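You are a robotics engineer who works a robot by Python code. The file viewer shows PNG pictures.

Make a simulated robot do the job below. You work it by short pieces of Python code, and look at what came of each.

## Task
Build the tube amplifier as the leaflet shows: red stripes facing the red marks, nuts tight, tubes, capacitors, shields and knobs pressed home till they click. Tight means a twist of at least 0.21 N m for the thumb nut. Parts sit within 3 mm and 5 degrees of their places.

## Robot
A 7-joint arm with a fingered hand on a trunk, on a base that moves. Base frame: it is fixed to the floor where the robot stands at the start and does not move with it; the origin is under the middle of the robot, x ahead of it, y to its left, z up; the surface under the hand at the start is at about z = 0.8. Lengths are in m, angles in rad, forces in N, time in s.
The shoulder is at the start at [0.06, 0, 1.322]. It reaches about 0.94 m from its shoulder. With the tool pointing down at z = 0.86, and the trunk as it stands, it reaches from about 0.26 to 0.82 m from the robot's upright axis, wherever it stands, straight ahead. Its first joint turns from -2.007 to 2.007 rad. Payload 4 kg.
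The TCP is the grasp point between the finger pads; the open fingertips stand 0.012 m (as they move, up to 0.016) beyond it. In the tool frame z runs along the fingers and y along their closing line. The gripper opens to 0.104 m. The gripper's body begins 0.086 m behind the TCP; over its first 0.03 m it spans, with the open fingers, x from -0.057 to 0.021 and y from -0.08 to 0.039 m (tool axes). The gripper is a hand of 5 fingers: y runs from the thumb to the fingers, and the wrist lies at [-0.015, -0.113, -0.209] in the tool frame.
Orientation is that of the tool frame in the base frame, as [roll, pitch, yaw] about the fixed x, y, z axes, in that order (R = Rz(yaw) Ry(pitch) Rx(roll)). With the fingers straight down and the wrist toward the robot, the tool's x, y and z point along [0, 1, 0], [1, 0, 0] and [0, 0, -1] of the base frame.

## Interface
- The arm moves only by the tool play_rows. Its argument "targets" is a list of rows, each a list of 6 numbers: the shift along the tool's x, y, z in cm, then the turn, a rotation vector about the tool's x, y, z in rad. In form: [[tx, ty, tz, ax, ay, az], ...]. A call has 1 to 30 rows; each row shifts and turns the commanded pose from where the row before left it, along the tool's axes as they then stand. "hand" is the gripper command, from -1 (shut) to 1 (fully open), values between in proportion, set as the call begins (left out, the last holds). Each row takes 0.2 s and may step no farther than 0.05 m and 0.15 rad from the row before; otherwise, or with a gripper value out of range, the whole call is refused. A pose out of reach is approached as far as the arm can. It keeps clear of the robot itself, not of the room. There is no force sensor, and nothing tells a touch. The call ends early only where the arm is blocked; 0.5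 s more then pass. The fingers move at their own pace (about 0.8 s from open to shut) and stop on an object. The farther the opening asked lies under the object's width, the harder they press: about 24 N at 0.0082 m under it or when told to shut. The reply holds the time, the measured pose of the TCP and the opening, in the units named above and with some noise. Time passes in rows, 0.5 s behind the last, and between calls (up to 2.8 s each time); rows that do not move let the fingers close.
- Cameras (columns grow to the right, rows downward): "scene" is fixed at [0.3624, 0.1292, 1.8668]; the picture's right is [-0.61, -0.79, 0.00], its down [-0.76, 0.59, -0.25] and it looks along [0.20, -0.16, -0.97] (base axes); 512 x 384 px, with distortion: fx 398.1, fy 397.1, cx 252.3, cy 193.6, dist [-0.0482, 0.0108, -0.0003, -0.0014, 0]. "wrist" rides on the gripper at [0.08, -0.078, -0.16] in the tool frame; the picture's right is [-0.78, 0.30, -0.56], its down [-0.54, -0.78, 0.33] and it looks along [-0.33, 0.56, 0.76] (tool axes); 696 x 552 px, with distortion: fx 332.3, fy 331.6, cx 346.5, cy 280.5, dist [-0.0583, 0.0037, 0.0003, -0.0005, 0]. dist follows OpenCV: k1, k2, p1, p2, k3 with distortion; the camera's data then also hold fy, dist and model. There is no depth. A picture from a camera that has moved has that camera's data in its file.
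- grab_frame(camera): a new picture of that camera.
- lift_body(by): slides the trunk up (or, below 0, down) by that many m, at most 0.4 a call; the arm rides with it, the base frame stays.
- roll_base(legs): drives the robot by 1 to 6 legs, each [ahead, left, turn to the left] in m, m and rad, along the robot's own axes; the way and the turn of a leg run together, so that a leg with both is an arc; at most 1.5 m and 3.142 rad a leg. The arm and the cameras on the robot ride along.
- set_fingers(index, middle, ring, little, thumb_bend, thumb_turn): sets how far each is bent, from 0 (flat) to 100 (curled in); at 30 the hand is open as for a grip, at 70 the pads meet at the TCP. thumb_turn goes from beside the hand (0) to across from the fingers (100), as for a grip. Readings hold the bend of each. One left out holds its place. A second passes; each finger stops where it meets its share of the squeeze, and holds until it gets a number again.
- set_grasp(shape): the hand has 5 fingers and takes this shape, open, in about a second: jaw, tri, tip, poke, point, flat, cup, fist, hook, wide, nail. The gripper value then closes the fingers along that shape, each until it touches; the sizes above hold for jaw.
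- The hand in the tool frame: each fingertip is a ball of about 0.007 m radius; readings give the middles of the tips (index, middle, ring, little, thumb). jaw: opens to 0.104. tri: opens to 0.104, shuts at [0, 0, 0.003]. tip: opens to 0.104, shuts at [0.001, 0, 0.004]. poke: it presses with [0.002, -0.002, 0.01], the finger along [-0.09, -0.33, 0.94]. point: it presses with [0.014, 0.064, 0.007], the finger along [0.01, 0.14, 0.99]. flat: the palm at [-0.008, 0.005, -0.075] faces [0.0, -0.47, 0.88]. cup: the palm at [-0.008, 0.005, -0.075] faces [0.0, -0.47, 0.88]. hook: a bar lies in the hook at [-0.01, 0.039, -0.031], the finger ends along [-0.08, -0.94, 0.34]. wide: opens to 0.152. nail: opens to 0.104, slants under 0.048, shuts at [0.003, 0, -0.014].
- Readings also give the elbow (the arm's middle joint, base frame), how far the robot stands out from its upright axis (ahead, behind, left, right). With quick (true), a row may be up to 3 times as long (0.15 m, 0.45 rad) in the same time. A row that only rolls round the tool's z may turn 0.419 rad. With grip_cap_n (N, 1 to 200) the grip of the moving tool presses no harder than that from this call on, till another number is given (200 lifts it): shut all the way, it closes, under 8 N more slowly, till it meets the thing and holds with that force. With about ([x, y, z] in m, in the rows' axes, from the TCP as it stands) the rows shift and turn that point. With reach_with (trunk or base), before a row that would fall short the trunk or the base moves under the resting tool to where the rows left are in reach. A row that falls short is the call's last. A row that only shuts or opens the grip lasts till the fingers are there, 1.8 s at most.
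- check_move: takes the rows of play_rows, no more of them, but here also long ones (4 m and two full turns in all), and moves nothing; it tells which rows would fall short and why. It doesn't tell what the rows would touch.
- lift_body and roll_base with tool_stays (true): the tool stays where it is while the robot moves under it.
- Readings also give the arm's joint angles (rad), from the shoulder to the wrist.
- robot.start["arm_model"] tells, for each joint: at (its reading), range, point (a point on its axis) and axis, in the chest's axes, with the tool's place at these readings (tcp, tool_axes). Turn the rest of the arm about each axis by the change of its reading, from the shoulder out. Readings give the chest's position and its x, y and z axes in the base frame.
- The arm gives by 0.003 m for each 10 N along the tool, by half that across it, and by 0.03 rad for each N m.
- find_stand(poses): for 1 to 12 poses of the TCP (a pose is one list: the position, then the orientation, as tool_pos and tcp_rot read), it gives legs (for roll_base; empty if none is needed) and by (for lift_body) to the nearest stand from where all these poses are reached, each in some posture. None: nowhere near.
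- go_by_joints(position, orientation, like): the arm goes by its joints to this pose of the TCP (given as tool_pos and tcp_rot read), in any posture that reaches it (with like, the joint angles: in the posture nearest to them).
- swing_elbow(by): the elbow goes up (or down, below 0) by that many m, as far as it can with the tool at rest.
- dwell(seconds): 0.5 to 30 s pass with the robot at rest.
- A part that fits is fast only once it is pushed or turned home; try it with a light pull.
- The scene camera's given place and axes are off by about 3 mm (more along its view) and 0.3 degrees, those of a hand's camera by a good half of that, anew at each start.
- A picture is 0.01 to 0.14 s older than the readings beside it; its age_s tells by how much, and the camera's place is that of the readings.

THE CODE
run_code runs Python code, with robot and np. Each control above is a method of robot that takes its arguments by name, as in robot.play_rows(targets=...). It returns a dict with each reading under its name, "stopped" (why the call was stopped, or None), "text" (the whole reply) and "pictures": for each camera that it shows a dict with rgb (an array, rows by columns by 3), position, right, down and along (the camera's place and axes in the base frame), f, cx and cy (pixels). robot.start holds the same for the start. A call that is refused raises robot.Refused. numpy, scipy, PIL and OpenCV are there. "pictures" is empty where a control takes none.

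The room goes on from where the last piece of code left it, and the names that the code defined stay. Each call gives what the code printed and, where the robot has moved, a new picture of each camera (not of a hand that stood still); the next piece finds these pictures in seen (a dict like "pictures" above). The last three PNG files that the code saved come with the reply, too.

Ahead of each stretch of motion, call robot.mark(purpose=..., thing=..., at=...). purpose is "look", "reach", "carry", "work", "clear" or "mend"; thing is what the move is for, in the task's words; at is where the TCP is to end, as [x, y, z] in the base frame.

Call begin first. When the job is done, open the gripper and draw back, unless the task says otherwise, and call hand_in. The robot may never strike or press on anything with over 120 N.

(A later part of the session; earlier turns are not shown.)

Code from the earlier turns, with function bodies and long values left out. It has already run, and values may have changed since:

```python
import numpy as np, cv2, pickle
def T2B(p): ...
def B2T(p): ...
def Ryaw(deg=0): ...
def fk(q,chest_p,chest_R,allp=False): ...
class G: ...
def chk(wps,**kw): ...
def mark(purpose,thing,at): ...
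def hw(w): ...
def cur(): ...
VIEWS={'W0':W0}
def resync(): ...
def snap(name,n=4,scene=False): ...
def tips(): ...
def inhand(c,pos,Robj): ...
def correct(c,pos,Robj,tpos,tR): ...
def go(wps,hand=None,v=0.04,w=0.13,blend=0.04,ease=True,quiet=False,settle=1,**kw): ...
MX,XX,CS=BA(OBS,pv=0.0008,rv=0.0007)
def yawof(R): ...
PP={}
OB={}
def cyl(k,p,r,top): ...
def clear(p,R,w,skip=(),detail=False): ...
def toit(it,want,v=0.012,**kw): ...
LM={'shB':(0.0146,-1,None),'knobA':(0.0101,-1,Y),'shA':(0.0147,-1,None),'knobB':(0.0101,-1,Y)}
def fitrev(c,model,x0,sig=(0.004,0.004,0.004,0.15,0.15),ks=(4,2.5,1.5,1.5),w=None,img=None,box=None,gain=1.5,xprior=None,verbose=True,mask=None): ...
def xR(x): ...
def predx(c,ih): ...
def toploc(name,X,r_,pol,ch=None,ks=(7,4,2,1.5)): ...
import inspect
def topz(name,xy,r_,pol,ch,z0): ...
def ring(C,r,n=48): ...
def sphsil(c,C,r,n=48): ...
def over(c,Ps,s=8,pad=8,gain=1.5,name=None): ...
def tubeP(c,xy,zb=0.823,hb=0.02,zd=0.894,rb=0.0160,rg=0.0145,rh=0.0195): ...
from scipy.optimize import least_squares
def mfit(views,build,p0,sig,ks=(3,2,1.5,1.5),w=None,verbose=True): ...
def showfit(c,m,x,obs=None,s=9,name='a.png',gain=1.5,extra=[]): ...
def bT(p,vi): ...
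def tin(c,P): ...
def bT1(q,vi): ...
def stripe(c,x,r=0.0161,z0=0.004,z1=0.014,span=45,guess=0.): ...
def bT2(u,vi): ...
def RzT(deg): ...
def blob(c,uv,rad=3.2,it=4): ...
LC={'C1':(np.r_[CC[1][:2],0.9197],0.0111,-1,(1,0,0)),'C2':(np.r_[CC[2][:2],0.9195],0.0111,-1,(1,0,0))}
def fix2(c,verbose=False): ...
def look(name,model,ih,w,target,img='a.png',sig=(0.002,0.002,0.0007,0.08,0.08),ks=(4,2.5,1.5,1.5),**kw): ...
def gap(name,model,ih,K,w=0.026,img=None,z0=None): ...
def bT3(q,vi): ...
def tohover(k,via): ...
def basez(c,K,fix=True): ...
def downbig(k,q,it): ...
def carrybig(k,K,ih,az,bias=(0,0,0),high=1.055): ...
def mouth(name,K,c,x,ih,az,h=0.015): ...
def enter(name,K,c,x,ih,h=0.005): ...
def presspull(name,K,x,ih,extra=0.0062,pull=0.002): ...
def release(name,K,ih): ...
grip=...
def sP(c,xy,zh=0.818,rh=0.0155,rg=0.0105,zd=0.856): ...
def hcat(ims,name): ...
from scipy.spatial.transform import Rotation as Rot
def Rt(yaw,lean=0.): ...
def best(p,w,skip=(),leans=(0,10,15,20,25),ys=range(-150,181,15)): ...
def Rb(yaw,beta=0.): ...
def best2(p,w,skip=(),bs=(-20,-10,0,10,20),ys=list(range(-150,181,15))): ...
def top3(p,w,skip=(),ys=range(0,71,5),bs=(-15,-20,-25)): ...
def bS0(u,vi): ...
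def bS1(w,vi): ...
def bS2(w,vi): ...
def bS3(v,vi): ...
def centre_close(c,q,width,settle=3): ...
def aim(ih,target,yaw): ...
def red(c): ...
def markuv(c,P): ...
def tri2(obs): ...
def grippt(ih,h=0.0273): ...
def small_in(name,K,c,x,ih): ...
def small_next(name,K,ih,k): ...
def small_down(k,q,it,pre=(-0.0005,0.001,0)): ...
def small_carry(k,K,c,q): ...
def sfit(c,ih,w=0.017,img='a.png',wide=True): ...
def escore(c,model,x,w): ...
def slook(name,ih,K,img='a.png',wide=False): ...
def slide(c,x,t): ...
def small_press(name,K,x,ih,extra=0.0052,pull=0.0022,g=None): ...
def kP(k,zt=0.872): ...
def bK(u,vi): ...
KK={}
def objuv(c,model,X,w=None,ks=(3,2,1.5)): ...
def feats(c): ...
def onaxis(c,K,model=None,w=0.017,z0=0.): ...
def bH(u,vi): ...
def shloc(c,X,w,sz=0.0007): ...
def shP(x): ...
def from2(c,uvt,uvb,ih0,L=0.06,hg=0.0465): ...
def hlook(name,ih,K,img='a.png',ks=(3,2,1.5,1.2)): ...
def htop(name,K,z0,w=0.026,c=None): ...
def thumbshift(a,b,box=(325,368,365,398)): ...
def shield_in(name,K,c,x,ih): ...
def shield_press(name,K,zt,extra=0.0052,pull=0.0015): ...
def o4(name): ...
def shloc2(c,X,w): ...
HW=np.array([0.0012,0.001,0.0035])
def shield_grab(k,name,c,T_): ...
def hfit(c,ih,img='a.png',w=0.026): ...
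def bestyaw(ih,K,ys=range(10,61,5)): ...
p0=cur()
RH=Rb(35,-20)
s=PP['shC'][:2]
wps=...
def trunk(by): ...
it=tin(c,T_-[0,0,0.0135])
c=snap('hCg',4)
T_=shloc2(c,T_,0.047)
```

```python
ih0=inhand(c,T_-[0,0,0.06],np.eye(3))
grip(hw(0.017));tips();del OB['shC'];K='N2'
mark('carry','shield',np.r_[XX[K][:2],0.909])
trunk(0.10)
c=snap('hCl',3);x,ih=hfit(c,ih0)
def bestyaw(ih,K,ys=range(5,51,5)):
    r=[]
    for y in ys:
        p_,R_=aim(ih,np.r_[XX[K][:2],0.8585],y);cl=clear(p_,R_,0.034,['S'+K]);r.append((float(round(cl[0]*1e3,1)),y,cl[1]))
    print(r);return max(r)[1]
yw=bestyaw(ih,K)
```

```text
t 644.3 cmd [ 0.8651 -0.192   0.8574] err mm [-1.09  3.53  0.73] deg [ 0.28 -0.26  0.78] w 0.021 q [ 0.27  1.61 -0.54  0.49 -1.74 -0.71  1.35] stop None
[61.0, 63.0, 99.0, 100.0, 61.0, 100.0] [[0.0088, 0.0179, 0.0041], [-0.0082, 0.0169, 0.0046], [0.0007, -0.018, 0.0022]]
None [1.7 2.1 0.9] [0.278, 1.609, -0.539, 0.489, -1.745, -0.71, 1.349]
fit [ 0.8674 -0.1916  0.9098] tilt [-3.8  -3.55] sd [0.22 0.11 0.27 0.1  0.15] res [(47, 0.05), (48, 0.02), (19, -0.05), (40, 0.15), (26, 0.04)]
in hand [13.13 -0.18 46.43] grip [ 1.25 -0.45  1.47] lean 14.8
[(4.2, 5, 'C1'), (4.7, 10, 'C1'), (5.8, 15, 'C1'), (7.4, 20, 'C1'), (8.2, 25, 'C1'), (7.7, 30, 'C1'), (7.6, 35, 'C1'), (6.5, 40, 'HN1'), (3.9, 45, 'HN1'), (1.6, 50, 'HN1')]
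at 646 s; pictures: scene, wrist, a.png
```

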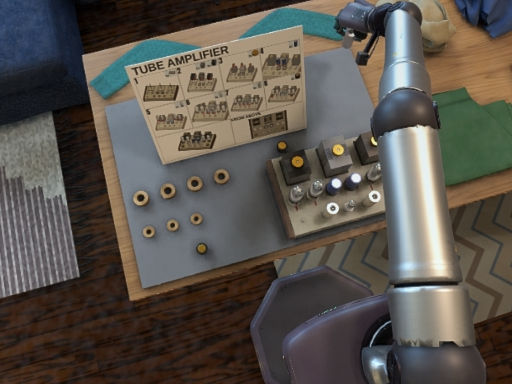

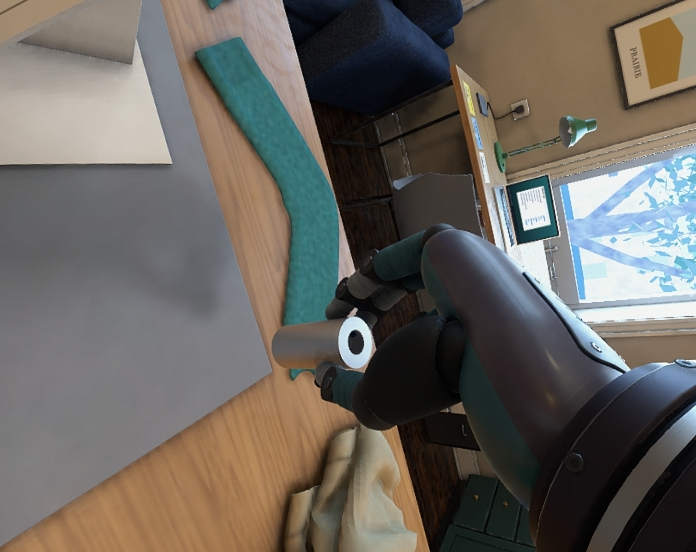

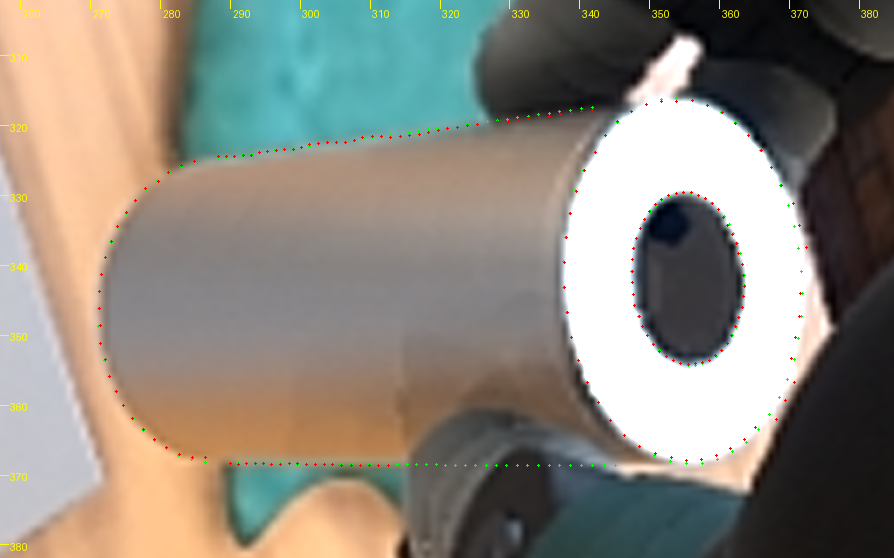

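```python
p_,R_=aim(ih,np.r_[XX[K][:2],0.9235]+[0.0028,0.0008,-0.0015],30);p0=cur()
wps=[(np.r_[0.82,-0.18,1.01],G.R.copy()),(np.r_[0.64,-0.12,1.035],R_),(np.r_[p_[0]+0.005,p_[1]-0.002,1.035],R_),(p_+[0,0,0.025],R_),(p_,R_)]
go(wps,settle=2,blend=0.02)
c=fix2(snap('hCs',3));x,ih=hfit(c,ih);print(np.round((x[:3]-XX[K])*1e3,2),x[2]);yw=bestyaw(ih,K);print(yawof(G.R))
```

```text
t 649.6 cmd [ 0.4356 -0.0495  0.9702] err mm [-1.59  0.6   0.4 ] deg [ 0.17 -0.06  0.61] w 0.022 q [ 0.15  1.06 -0.4   2.35 -0.74 -1.08 -0.22] stop None
fix n 16 rms 0.05 true-cmd mm [-2.7   0.47  0.84] [ 0.15 -0.17  0.75]
C1 H1 H3 mO1 mO2 mO4 K1 K2
fit [ 0.4328 -0.049   0.9225] tilt [-0.35 -0.42] sd [0.21 0.12 0.25 0.1  0.15] res [(48, -0.03), (48, -0.02), (18, 0.05), (37, 0.12), (25, -0.04)]
in hand [12.41 -0.01 46.92] grip [ 0.96 -0.25  1.85] lean 14.2
[ 0.8   0.76 54.43] 0.9225429729710243
[(4.5, 5, 'C1'), (5.1, 10, 'C1'), (6.2, 15, 'C1'), (7.8, 20, 'C1'), (8.4, 25, 'C1'), (8.0, 30, 'C1'), (7.9, 35, 'C1'), (6.5, 40, 'HN1'), (4.0, 45, 'HN1'), (1.8, 50, 'HN1')]
30.015239324053468
at 650 s; pictures: scene, wrist, a.png
```

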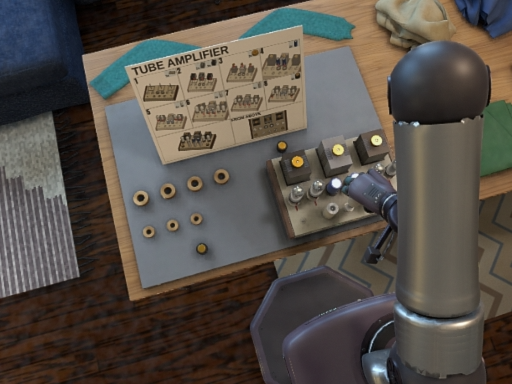

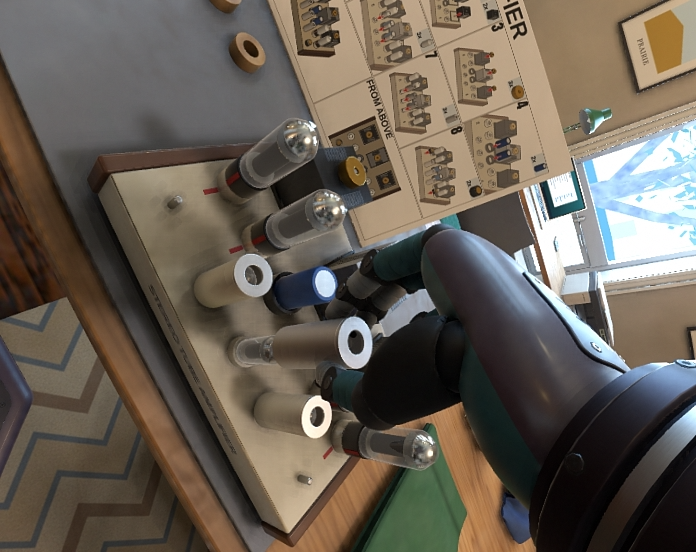

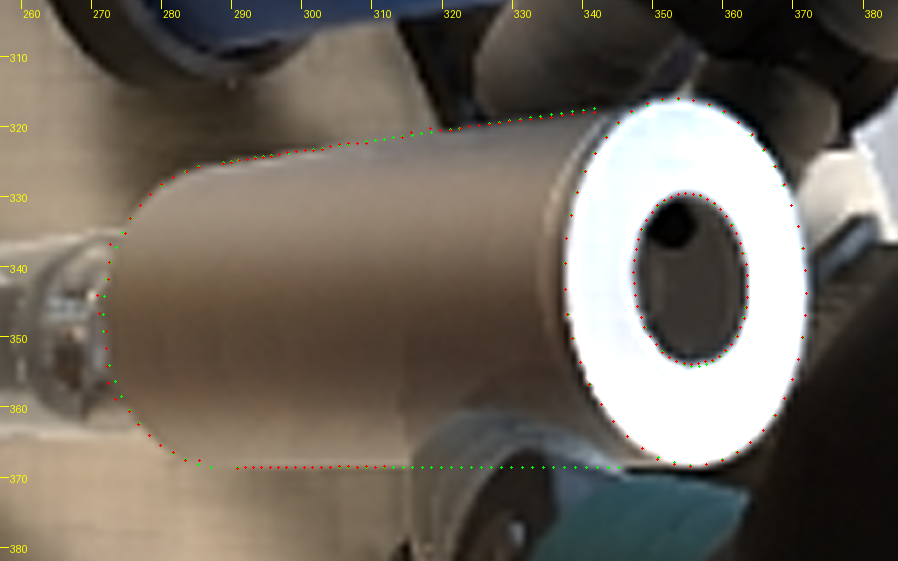

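```python
p_,R_=correct(c,x[:3],xR(x),np.r_[XX[K][:2],0.9115],np.eye(3))
go([(p_+[0,0,0.005],R_),(p_,R_)],v=0.005,settle=1,blend=0.002,quiet=True)
c,x,ih=hlook('hCm',ih,K)
zt=None
if np.linalg.norm(x[:2]-XX[K][:2])<0.0012: c,x,ih,zt=shield_in('hC',K,c,x,ih)
```

```text
fix n 12 rms 0.05 true-cmd mm [-2.24  0.63  1.05] [-0.12  0.03  0.77]
H1 mO1 mO2 mO4 K1 K2
fit [ 0.4326 -0.0501  0.9114] tilt [0.04 0.07] sd [0.2  0.11 0.25 0.11 0.14] res [(48, -0.1), (48, 0.0), (16, 0.18), (39, 0.1), (23, 0.01)]
in hand [12.07  0.12 47.29] grip [ 0.47 -0.34  2.26] | bottom z 0.9114 off [ 0.61 -0.36] [62.0, 63.0, 100.0, 100.0, 61.0, 100.0]
fix n 12 rms 0.08 true-cmd mm [-1.98 -0.48  0.56] [-0.09  0.05  0.78]
H1 mO1 mO2 mO4 K1 K2
fit [ 0.4326 -0.0507  0.8705] tilt [0.34 0.34] sd [0.2  0.11 0.26 0.11 0.15] res [(48, -0.09), (48, -0.04), (17, 0.19), (41, 0.18), (24, -0.07)]
in hand [12.36  0.11 47.46] grip [ 0.42 -0.26  2.52] | bottom z 0.8705 off [ 0.61 -0.89] [62.0, 63.0, 100.0, 100.0, 62.0, 100.0]
top z 0.9234 l off 0.40 n 96 | cmd z 0.9120 tool z 0.9128 give 0.80 top-tool 10.59 lat [-2.4  0.1]
at 654 s; pictures: scene, wrist, a.png
```

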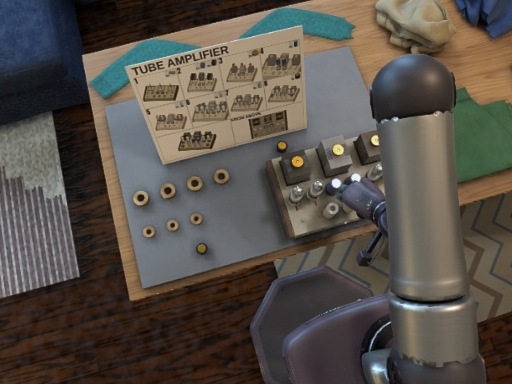

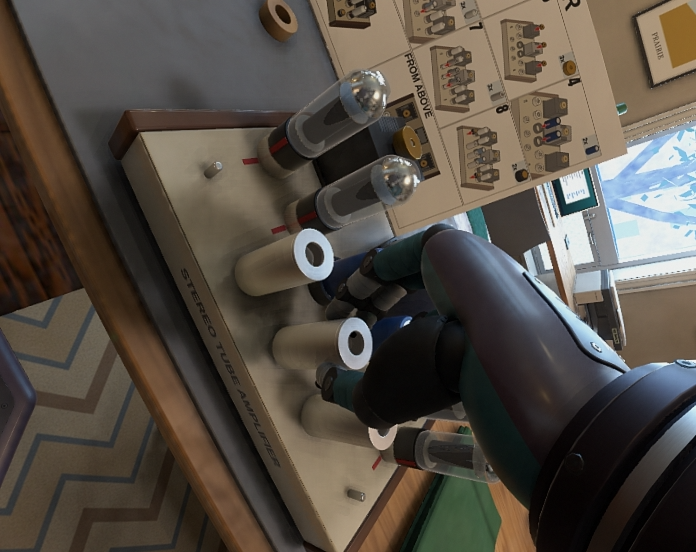

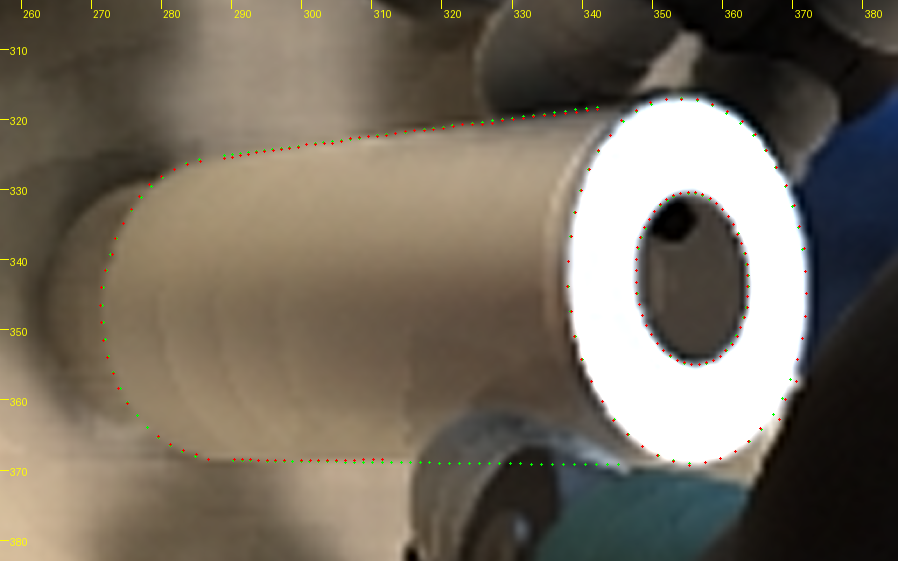

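```python
z1,z2=shield_press('hC',K,zt,extra=0.0048,pull=0.002)
```

```text
top z 0.9193 l off 0.13 n 96 | cmd z 0.9031 tool z 0.9066 give 3.50 top-tool 12.68 lat [-1.9 -0.1]
top z 0.9193 l off 0.10 n 96 | cmd z 0.9086 tool z 0.9084 give -0.22 top-tool 10.91 lat [-2.2 -0.4]
at 656 s; pictures: scene, wrist
```

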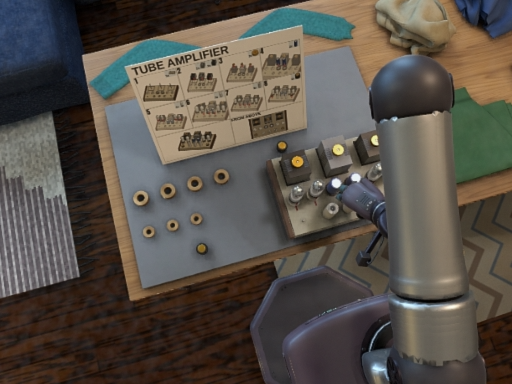

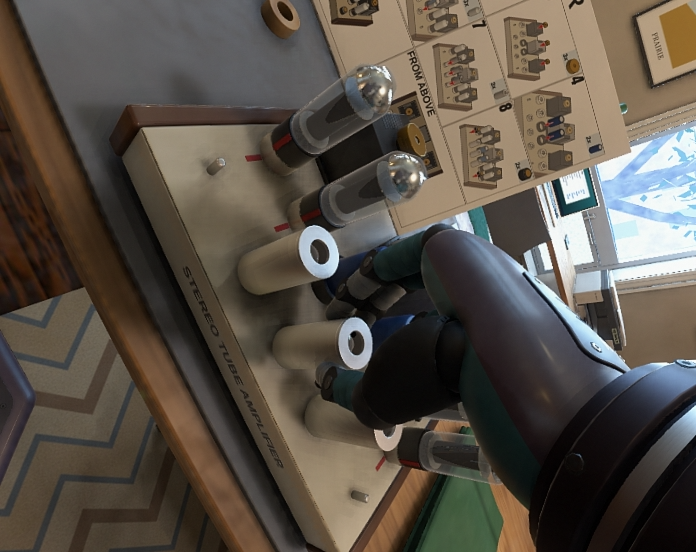

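```python
p0=cur();mark('clear','shield',np.r_[p0[:2],0.98]);grip(hw(0.034))
c,zt,tz=htop('hCr',K,0.9195,w=0.036)
del OB['SN2'];cyl('HN2',XX['N2'],0.0147,0.9193);LC['H2']=(np.r_[XX['N2'][:2],0.9193],0.0144,-1,None)
def nP(X): return [ring(X,0.0101),ring(X-[0,0,0.021],0.015),ring(X-[0,0,0.003],0.015)]
hcat([over(VIEWS[n],nP(PP['knobB']),7,pad=6,gain=2.5) for n in ('s3g','s2g')],'a.png')
hcat([over(VIEWS[n],nP(PP[k]),8,pad=6,gain=2.5) for n,k in (('hAg','knobB'),('p2','knobA'))],'b.png')
```

```text
t 657.3 cmd [ 0.4341 -0.049   0.9086] err mm [-2.12 -0.01  0.32] deg [0.03 0.12 0.68] w 0.0348 q [ 0.16  1.28 -0.34  2.24 -0.62 -1.16 -0.29] stop None
top z 0.9193 l off 0.10 n 96 | cmd z 0.9086 tool z 0.9089 give 0.29 top-tool 10.42 lat [-3.   0.6]
at 657 s; pictures: scene, wrist, a.png, b.png
```

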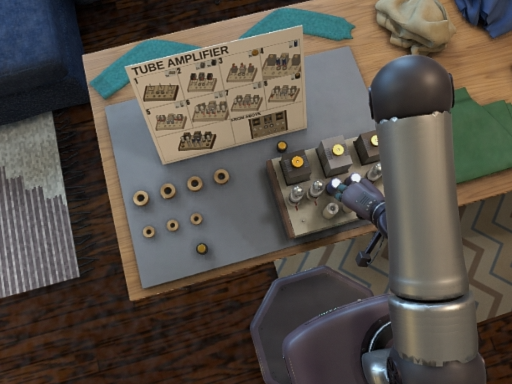

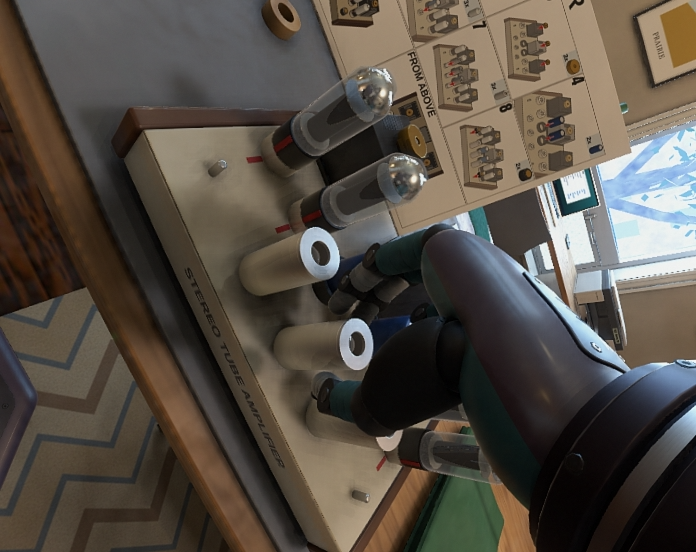

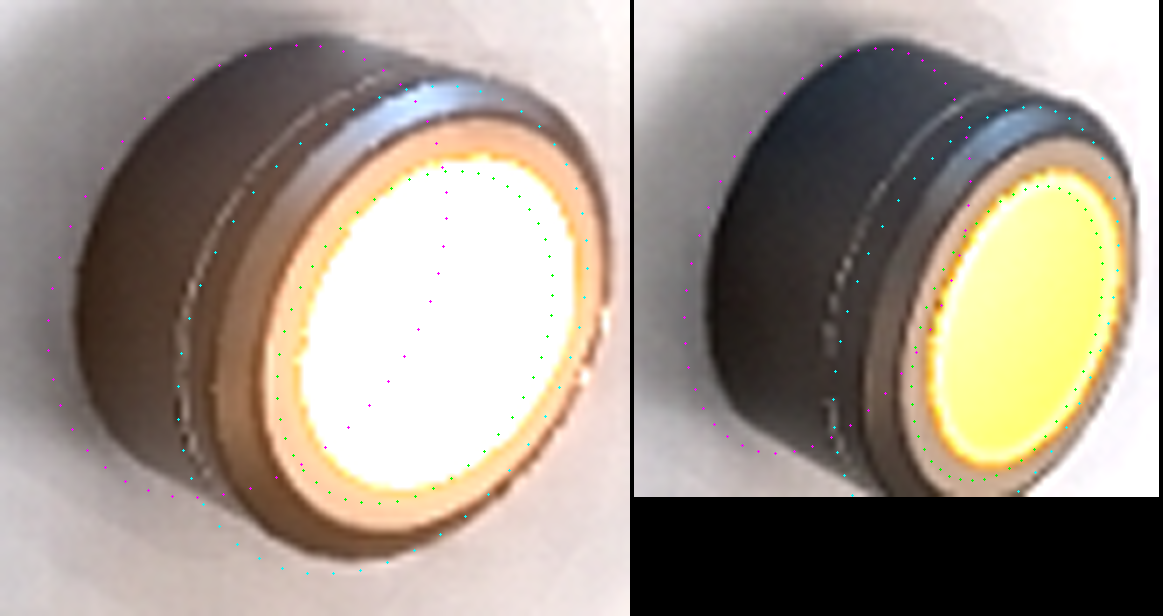

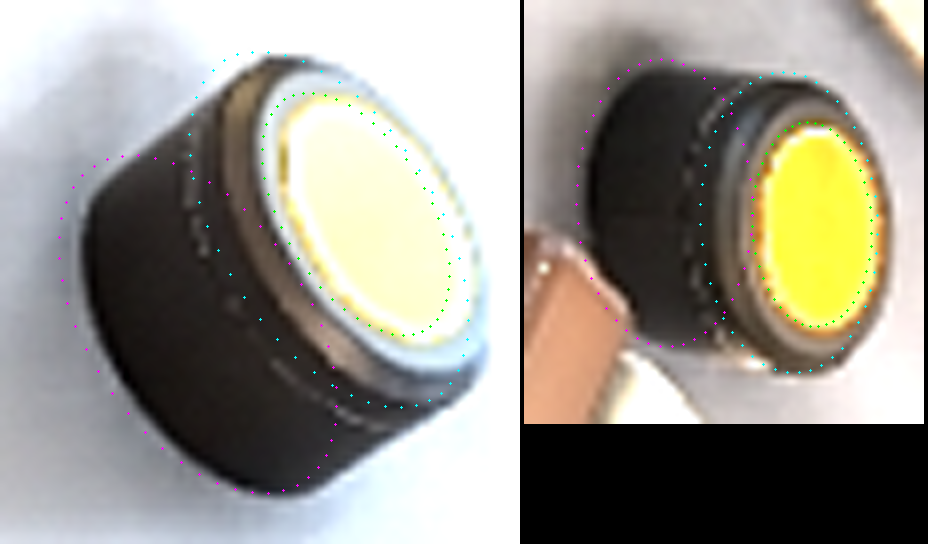

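```python
def scanK(p,w,skip,ys,bs):
    print('   yaw  ',' '.join('%7d'%y for y in ys))
    for b in bs:
        r=[clear(p,Rb(y,b),w,skip) for y in ys];print('   b %3d'%b,' '.join('%3d%-4s'%(round(a_*1e3),n_[:4]) for a_,n_ in r))
for k in ('K1','K2'):
    print(k);scanK(np.r_[KK[k][:2],0.876],0.036,['chassis'],range(-140,-19,10),(0,5,10));scanK(np.r_[KK[k][:2],0.876],0.036,['chassis'],range(20,151,10),(-10,-15,-20))
for k in ('knobA','knobB'):
    print(k);scanK(np.r_[PP[k][:2],0.826],0.040,[k],range(-150,151,20),(-10,0,10))
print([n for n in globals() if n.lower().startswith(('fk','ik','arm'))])
```

```text
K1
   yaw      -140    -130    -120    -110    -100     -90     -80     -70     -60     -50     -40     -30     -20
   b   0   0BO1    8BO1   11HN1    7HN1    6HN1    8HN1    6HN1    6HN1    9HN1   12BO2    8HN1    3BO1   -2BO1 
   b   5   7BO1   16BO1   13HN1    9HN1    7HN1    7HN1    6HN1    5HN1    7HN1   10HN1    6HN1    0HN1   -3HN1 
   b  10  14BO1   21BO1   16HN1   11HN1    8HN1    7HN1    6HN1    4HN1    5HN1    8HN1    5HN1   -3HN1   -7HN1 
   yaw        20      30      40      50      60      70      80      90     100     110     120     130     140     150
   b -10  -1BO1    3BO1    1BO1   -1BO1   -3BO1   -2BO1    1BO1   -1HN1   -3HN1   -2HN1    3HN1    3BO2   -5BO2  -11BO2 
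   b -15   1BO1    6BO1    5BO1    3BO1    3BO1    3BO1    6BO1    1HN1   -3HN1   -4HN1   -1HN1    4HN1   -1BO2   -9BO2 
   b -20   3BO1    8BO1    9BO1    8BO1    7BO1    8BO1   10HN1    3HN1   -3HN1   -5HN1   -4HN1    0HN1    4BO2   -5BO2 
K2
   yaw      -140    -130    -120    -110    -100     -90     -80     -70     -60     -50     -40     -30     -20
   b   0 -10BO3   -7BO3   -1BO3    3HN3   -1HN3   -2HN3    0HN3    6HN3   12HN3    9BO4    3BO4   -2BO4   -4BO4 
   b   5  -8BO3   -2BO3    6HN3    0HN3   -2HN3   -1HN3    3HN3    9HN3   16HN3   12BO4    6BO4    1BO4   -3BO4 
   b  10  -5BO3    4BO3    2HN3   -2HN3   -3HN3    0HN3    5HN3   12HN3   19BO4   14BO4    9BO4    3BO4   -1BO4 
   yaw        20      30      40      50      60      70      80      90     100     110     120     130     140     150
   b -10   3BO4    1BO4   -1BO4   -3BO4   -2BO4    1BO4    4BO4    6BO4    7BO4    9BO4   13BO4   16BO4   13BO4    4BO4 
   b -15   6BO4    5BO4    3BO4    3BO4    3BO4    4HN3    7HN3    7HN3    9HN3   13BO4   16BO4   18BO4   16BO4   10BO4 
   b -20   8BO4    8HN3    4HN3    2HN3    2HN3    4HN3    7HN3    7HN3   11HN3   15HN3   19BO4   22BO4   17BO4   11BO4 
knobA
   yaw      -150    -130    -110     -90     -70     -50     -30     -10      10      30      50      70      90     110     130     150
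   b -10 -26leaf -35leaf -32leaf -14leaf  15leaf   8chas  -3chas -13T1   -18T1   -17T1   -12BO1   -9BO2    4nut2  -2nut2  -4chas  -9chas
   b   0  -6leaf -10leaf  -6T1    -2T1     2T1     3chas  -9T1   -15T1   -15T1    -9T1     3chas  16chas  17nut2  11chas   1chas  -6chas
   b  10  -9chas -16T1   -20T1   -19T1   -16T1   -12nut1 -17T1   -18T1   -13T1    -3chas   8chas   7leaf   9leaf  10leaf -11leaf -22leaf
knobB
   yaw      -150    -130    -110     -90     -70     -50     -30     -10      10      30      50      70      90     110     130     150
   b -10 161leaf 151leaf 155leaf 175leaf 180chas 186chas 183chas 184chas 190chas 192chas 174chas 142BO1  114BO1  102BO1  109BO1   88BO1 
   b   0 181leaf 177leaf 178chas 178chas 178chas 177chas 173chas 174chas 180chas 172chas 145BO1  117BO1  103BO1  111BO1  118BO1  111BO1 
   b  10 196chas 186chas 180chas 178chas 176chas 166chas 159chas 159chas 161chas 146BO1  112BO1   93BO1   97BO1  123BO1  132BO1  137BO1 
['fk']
at 657 s; pictures: none, as the robot has not moved
```

```python
am=robot.start['arm_model'];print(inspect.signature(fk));print({k:v for k,v in am.items() if k!='joints'} if isinstance(am,dict) else am)
J=am['joints'];print([j['range'] for j in J])
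def FK(q,r=None):
    r=G.r if r is None else r
    p=np.array(am['tcp'],float);R=np.array(am['tool_axes'],float).T;pts=[np.array(j['point'],float) for j in J]
    for i in range(6,-1,-1):
        Rj=Rot.from_rotvec(np.array(J[i]['axis'])*(q[i]-J[i]['at'])).as_matrix();o=np.array(J[i]['point'],float)
        p=o+Rj@(p-o);R=Rj@R
        for m in range(i+1,7): pts[m]=o+Rj@(pts[m]-o)
    C=np.array(r['chest axes']).T;o=np.array(r['chest position']);return o+C@p,C@R,o+C@pts[3]
q0=np.array(G.r['joint angles']);p_,R_,e_=FK(q0);print(p_-G.p,np.degrees(Rot.from_matrix(R_@G.R.T).as_rotvec()),e_,G.r['elbow'])
def IK(pT_,R,q0,q3=None):
    def f(q):
        p,Rq,_=FK(q);return np.r_[(p-T2B(pT_))*1e3,Rot.from_matrix(Rq@R.T).as_rotvec()*300,(q-q0)*0.3,0 if q3 is None else (q[2]-q3)*100]
    s=least_squares(f,q0);return s.x,np.linalg.norm(s.fun[:6])
for k,yw in (('K1',-50),('K2',-58)):
    for q3 in (-1.2,-0.8,-0.4,0,0.4):
        q=q0.copy()
        for y_ in np.linspace(30,yw,6): q,e=IK(np.r_[KK[k][:2],0.877],Ryaw(y_),q,q3)
        print(k,q3,np.round(q,2),round(e,2),np.round(B2T(FK(q)[2]),2))
```

```text
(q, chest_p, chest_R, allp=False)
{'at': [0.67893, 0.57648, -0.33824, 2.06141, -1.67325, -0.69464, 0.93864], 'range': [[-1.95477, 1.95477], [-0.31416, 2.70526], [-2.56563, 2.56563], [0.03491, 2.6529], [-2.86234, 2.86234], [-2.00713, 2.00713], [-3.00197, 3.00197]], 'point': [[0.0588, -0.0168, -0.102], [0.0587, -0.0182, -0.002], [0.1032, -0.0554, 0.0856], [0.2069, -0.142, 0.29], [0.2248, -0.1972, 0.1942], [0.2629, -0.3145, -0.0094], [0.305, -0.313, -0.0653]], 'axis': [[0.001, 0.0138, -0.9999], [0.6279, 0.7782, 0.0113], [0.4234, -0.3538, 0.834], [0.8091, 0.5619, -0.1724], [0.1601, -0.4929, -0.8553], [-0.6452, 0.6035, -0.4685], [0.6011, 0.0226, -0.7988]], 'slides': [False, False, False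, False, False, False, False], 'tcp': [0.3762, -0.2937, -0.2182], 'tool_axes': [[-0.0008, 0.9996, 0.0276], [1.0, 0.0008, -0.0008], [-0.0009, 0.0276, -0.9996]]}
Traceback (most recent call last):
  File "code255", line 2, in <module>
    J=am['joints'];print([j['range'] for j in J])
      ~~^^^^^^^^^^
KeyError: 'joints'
at 657 s; pictures: none, as the robot has not moved
```

```python
J=[dict(at=am['at'][i],point=am['point'][i],axis=am['axis'][i]) for i in range(7)]
def FK(q,r=None):
    r=G.r if r is None else r
    p=np.array(am['tcp'],float);R=np.array(am['tool_axes'],float).T;pts=[np.array(j['point'],float) for j in J]
    for i in range(6,-1,-1):
        ax=np.array(J[i]['axis']);Rj=Rot.from_rotvec(ax/np.linalg.norm(ax)*(q[i]-J[i]['at'])).as_matrix();o=np.array(J[i]['point'],float)
        p=o+Rj@(p-o);R=Rj@R
        for m in range(i+1,7): pts[m]=o+Rj@(pts[m]-o)
    C=np.array(r['chest axes']).reshape(3,3).T;o=np.array(r['chest position']);return o+C@p,C@R,o+C@pts[3]
q0=np.array(G.r['joint angles']);p_,R_,e_=FK(q0);print(p_-G.p,np.degrees(Rot.from_matrix(R_@G.R.T).as_rotvec()),e_,G.r['elbow'])
def IK(pT_,R,q0,q3=None):
    def f(q):
        p,Rq,_=FK(q);return np.r_[(p-T2B(pT_))*1e3,Rot.from_matrix(Rq@R.T).as_rotvec()*300,(q-q0)*0.3,0 if q3 is None else (q[2]-q3)*100]
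    s=least_squares(f,q0);return s.x,np.linalg.norm(s.fun[:6])
for k,yw in (('K1',-50),('K2',-58),('K1',-128)):
    for q3 in (-0.8,-0.4,0,0.4):
        q=q0.copy()
        for y_ in np.linspace(30,yw,8): q,e=IK(np.r_[KK[k][:2],0.877],Ryaw(y_),q,q3)
        print(k,yw,q3,np.round(q,2),round(e,2),np.round(B2T(FK(q)[2]),2))
```

```text
[-0.007  -0.0108 -0.0035] [ 0.8951 -0.1646  0.693 ] [ 0.4219 -0.1894  1.4226] [0.4227, -0.1913, 1.4235]
K1 -50 -0.8 [-1.56  1.77 -0.8   2.13 -0.99 -0.43  3.24] 0.0 [0.14 0.38 1.25]
K1 -50 -0.4 [-0.99  1.37 -0.4   2.13  0.86 -0.32  0.93] 0.0 [0.32 0.32 1.39]
K1 -50 0 [-0.5   1.27  0.    2.13  1.07 -0.74  0.38] 0.0 [0.43 0.2  1.42]
K1 -50 0.4 [-0.01  1.37  0.4   2.13  0.98 -1.16  0.08] 0.0 [0.47 0.04 1.39]
K2 -58 -0.8 [-0.52  1.73 -0.8   2.1  -0.22 -0.71  1.83] 0.0 [0.43 0.21 1.26]
K2 -58 -0.4 [ 0.02  1.36 -0.4   2.1   0.21 -0.7   0.8 ] 0.0 [0.47 0.03 1.4 ]
K2 -58 0 [ 0.49  1.26  0.    2.1   0.41 -0.85  0.15] 0.0 [ 0.42 -0.12  1.43]
K2 -58 0.4 [ 0.97  1.36  0.4   2.1   0.45 -1.05 -0.38] 0.0 [ 0.32 -0.25  1.4 ]
K1 -128 -0.8 [-1.07  1.55 -0.8   1.75 -2.25 -0.95  5.19] 0.0 [0.3  0.34 1.33]
K1 -128 -0.4 [-0.73  1.32 -0.4   1.75  3.36 -0.73 -0.62] 0.0 [0.38 0.26 1.41]
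K1 -128 0 [-0.37  1.25  0.    1.75  2.68 -0.77 -0.11] 0.0 [0.44 0.16 1.43]
K1 -128 0.4 [-0.01  1.32  0.4   1.75  2.17 -1.01  0.23] 0.0 [0.47 0.04 1.41]
at 657 s; pictures: none, as the robot has not moved
```

```python
RK=Ryaw(80);s=PP['knobA'][:2];p0=cur()
print([(z,round(clear(np.r_[s,z],RK,0.042,['knobA'])[0]*1e3),clear(np.r_[s,z],RK,0.042,['knobA'])[1]) for z in (1.0,0.96,0.92,0.89,0.86,0.84,0.825)])
wps=[(np.r_[p0[0]-0.003,p0[1],1.005],G.R.copy()),(np.r_[0.56,0.01,1.02],Rb(62,-5)),(np.r_[s,0.995],RK),(np.r_[s,0.94],RK),(np.r_[s,0.865],RK)]
print([round(clear(p_,R_,0.042)[0]*1e3) for p_,R_ in wps]);print(chk(wps+[(np.r_[s,0.824],RK)]))
go([(np.r_[p0[0]-0.002,p0[1],0.945],G.R.copy())],v=0.025,settle=0,quiet=True,ease=False)
mark('reach','knob',np.r_[s,0.825])
go(wps,hand=hw(0.042),settle=2,blend=0.02)
YCH=(0.6,0.4,-0.8)
c,C,it=toploc('kAh',PP['knobA'],0.0101,-1,YCH)
over(c,nP(C),10,name='a.png',gain=2);
```

```text
[(1.0, 86, 'T1'), (0.96, 56, 'T1'), (0.92, 42, 'T1'), (0.89, 39, 'T1'), (0.86, 28, 'chassis'), (0.84, 25, 'chassis'), (0.825, 17, 'leaflet')]
[58, 70, 81, 47, 27]
every row is in reach
fingertips at the last pose, as now bent (base frame): [[0.635, -0.162, 0.821], [0.651, -0.171, 0.821], [0.648, -0.205, 0.882], [0.658, -0.212, 0.888], [0.617, -0.209, 0.822]]
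None
t 662.0 cmd [0.6561 0.0581 0.865 ] err mm [-2.03  2.7   0.13] deg [ 0.28 -0.26  0.46] w 0.0408 q [ 0.03  1.45 -0.29  1.17 -1.85 -1.01  0.66] stop None
top [0.6579 0.0593 0.8302] 0.01 72 in tool [-3.8914 -1.106  34.9254]
at 662 s; pictures: scene, wrist, a.png
```

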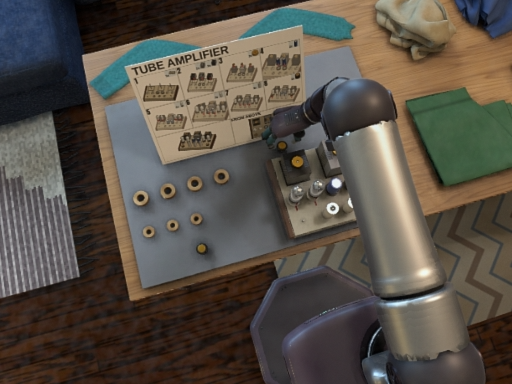

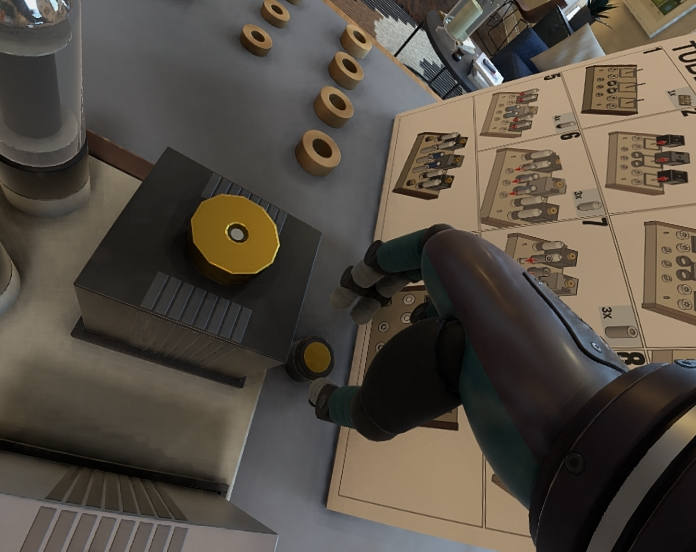

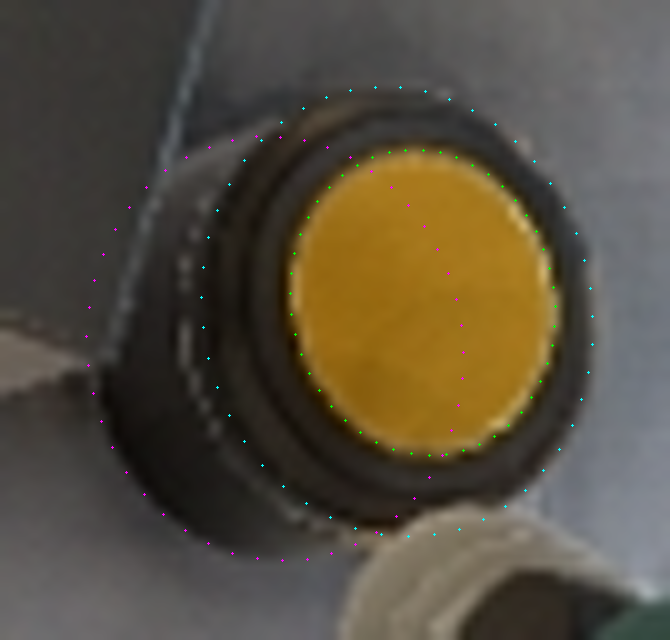

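```python
KW=np.array([0.0008,0.001,-0.005])
toit(it,[KW[0],KW[1],0.0145],settle=2)
c,C,it=toploc('kAm',C,0.0101,-1,YCH)
kv=[VIEWS[n] for n in ('s2h','hAh','hAg','s3l')]
def bN(u,vi):
    rb,h=u[:2]
    return [('all',h,0.0101,{'pol':-1,'ch':YCH,'g':3}),('near',0.,rb,{'pol':1,'g':2}),('sil',0.001,0.013,rb,{'pol':1,'g':2})],np.r_[u[2+3*vi:4+3*vi],u[4+3*vi]-h,0,0]
u=mfit(kv,bN,[0.0147,0.021]+list(PP['knobB'])*4,[.001,.002]+[.003,.003,.001]*4,ks=(6,4,2,1.5));print(np.round(u,4))
hcat([showfit(v,*bN(u,i),s=6,name=None,gain=2) for i,v in enumerate(kv[:3])],'a.png')
```

```text
t 663.9 cmd [0.6604 0.0552 0.8446] err mm [-1.63  1.77  0.91] deg [ 0.26 -0.12  0.49] w 0.0408 q [ 0.04  1.51 -0.29  1.1  -1.85 -1.01  0.68] stop None
top [0.6578 0.0577 0.8302] 0.01 72 in tool [ 1.0183  0.4987 15.2706]
res [(48, 0.02, 0.09), (26, 0.02, 0.05), (10, -0.15, 0.15), (10, -0.05, 0.08), (48, 0.09, 0.1), (26, -0.03, 0.04), (10, 0.05, 0.05), (10, -0.07, 0.07), (48, 0.13, 0.13), (26, -0.04, 0.05), (10, -0.02, 0.04), (10, -0.09, 0.09), (48, -0.23, 0.23), (26, 0.1, 0.11), (10, 0.17, 0.17), (10, -0.01, 0.07)]
[0.015  0.0214 0.4432 0.3435 0.8294 0.4436 0.3466 0.8276 0.4448 0.3459 0.8292 0.4422 0.3432 0.8299]
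at 664 s; pictures: scene, wrist, a.png
```

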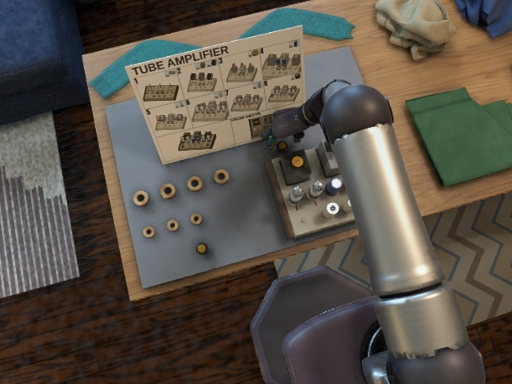

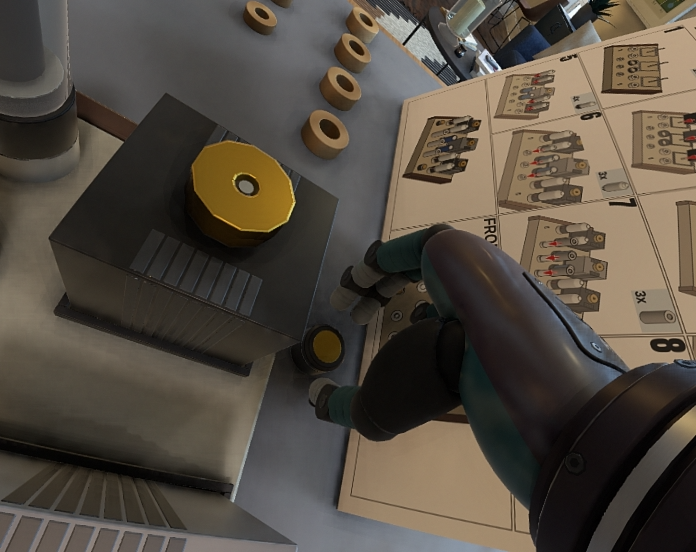

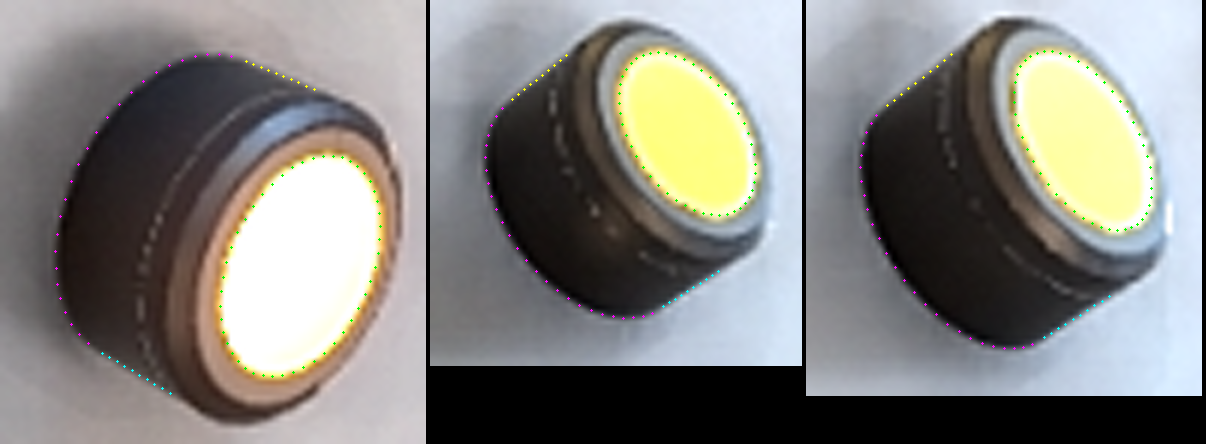

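```python
KN=[('all',0.0212,0.01005,{'pol':-1,'ch':YCH,'g':3}),('near',0.,0.015,{'pol':1,'g':2}),('sil',0.001,0.013,0.015,{'pol':1,'g':2})]
toit(it,KW,settle=1)
c,C,it=toploc('kAg',C,0.0101,-1,YCH);over(c,nP(C),9,name='a.png',gain=2);
```

```text
t 665.1 cmd [0.6601 0.0548 0.8243] err mm [-1.17  1.65  1.53] deg [ 0.33 -0.17  0.37] w 0.0408 q [ 0.04  1.57 -0.29  1.05 -1.84 -1.    0.68] stop None
top [0.6579 0.0574 0.8302] 0.01 71 in tool [ 1.1103  0.8627 -4.3833]
at 665 s; pictures: scene, wrist, a.png
```

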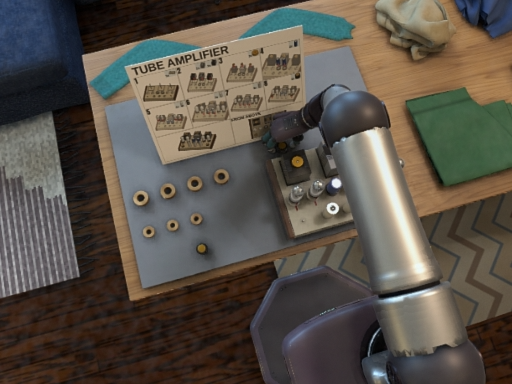

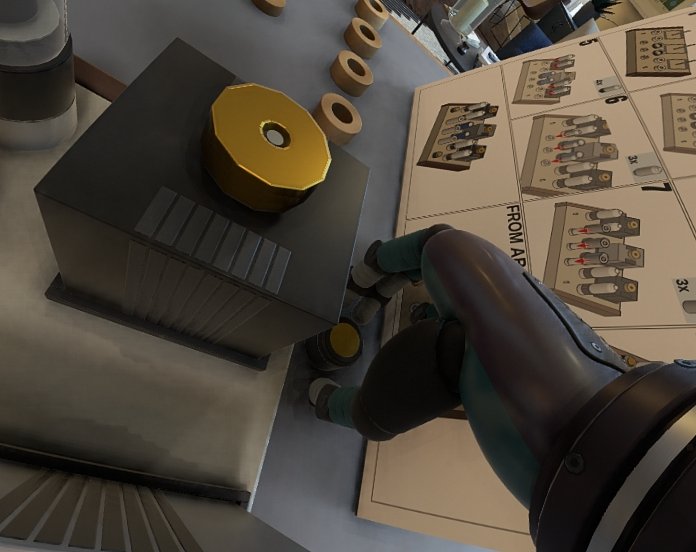

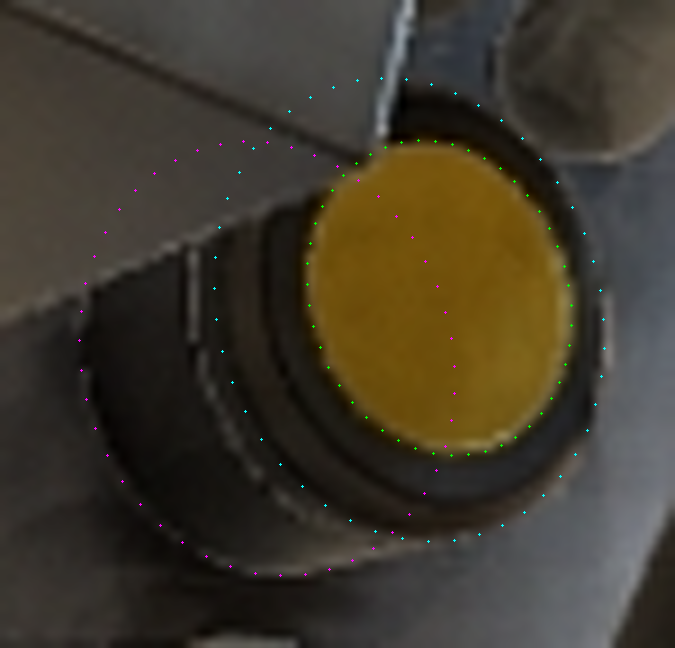

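```python
ih0=inhand(c,C-[0,0,0.0212],np.eye(3));K='K2';RP=Ryaw(-58)
pt=B2T(T2B(np.r_[KK[K][:2],0.882])-RP@ih0[0])
print([(dz,round(clear(pt+[0,0,dz],RP,0.026,['chassis'])[0]*1e3),clear(pt+[0,0,dz],RP,0.026,['chassis'])[1]) for dz in (-0.023,0,0.02,0.04,0.06,0.08,0.1)])
p0=cur()
wps=[(p0+[0,0,0.10],G.R.copy()),(np.r_[p0[:2]-[0.01,0.005],1.0],G.R.copy()),(np.r_[0.53,-0.07,1.02],Ryaw(15)),(np.r_[pt[0],pt[1]+0.005,1.012],RP),(pt+[0.001,0,0.05],RP),(pt+[0.001,0,0.012],RP)]
print(chk(wps))
grip(hw(0.017));tips();del OB['knobA'];LM.pop('knobA',None)
mark('carry','knob',np.r_[KK[K][:2],0.876])
go(wps,settle=3,blend=0.02)
G.shafts=['K1','K2']
def klook(name,ih,K,img='a.png',ks=(4,2.5,1.5,1.2)):
    c=fix2(snap(name,3));x=fitrev(c,KN,predx(c,ih),sig=(0.002,0.002,0.0007,0.08,0.08),w=0.026,ks=ks,img=img);ih2=inhand(c,x[:3],xR(x))
    print('in hand',np.round(ih2[0]*1e3,2),'was',np.round(ih[0]*1e3,2),'| bottom z %.4f off'%x[2],np.round((x[:2]-KK[K][:2])*1e3,2),G.r['bend']);return c,x,ih2
c,x,ih=klook('kAs',ih0,K)
```

```text
[(-0.023, 15, 'BO4'), (0, 15, 'BO4'), (0.02, 16, 'BO4'), (0.04, 17, 'BO4'), (0.06, 19, 'BO4'), (0.08, 24, 'BO4'), (0.1, 37, 'BO4')]
every row is in reach
fingertips at the last pose, as now bent (base frame): [[0.348, -0.347, 0.907], [0.33, -0.351, 0.907], [0.308, -0.319, 0.966], [0.297, -0.321, 0.973], [0.328, -0.293, 0.908]]
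None
t 666.4 cmd [0.6601 0.0548 0.8243] err mm [-1.21  1.69  1.78] deg [ 0.32 -0.2   0.37] w 0.022 q [ 0.04  1.57 -0.29  1.05 -1.84 -1.    0.68] stop None
[61.0, 62.0, 99.0, 100.0, 62.0, 100.0] [[0.0092, 0.0194, 0.004], [-0.0088, 0.0178, 0.0039], [0.0001, -0.0172, 0.0022]]
t 672.5 cmd [ 0.4285 -0.1746  0.9108] err mm [-0.24 -1.3   2.14] deg [-0.03 -0.23  0.4 ] w 0.0225 q [ 0.08  1.26 -0.43  2.15  0.09 -0.68  0.8 ] stop None
fix n 8 rms 0.09 true-cmd mm [-1.22 -1.94  2.  ] [-0.02 -0.16  0.41]
C2 H3 mO3 mO4
fit [ 0.4282 -0.1773  0.8951] tilt [ 1.31 -1.19] sd [0.14 0.31 0.43 0.45 0.42] res [(48, 0.07), (19, 0.05), (8, 0.92)]
in hand [ 0.36  1.05 17.71] was [ 1.15  0.73 16.82] | bottom z 0.8951 off [-0.67 -2.62] [62.0, 62.0, 100.0, 100.0, 62.0, 100.0]
at 673 s; pictures: scene, wrist, a.png
```

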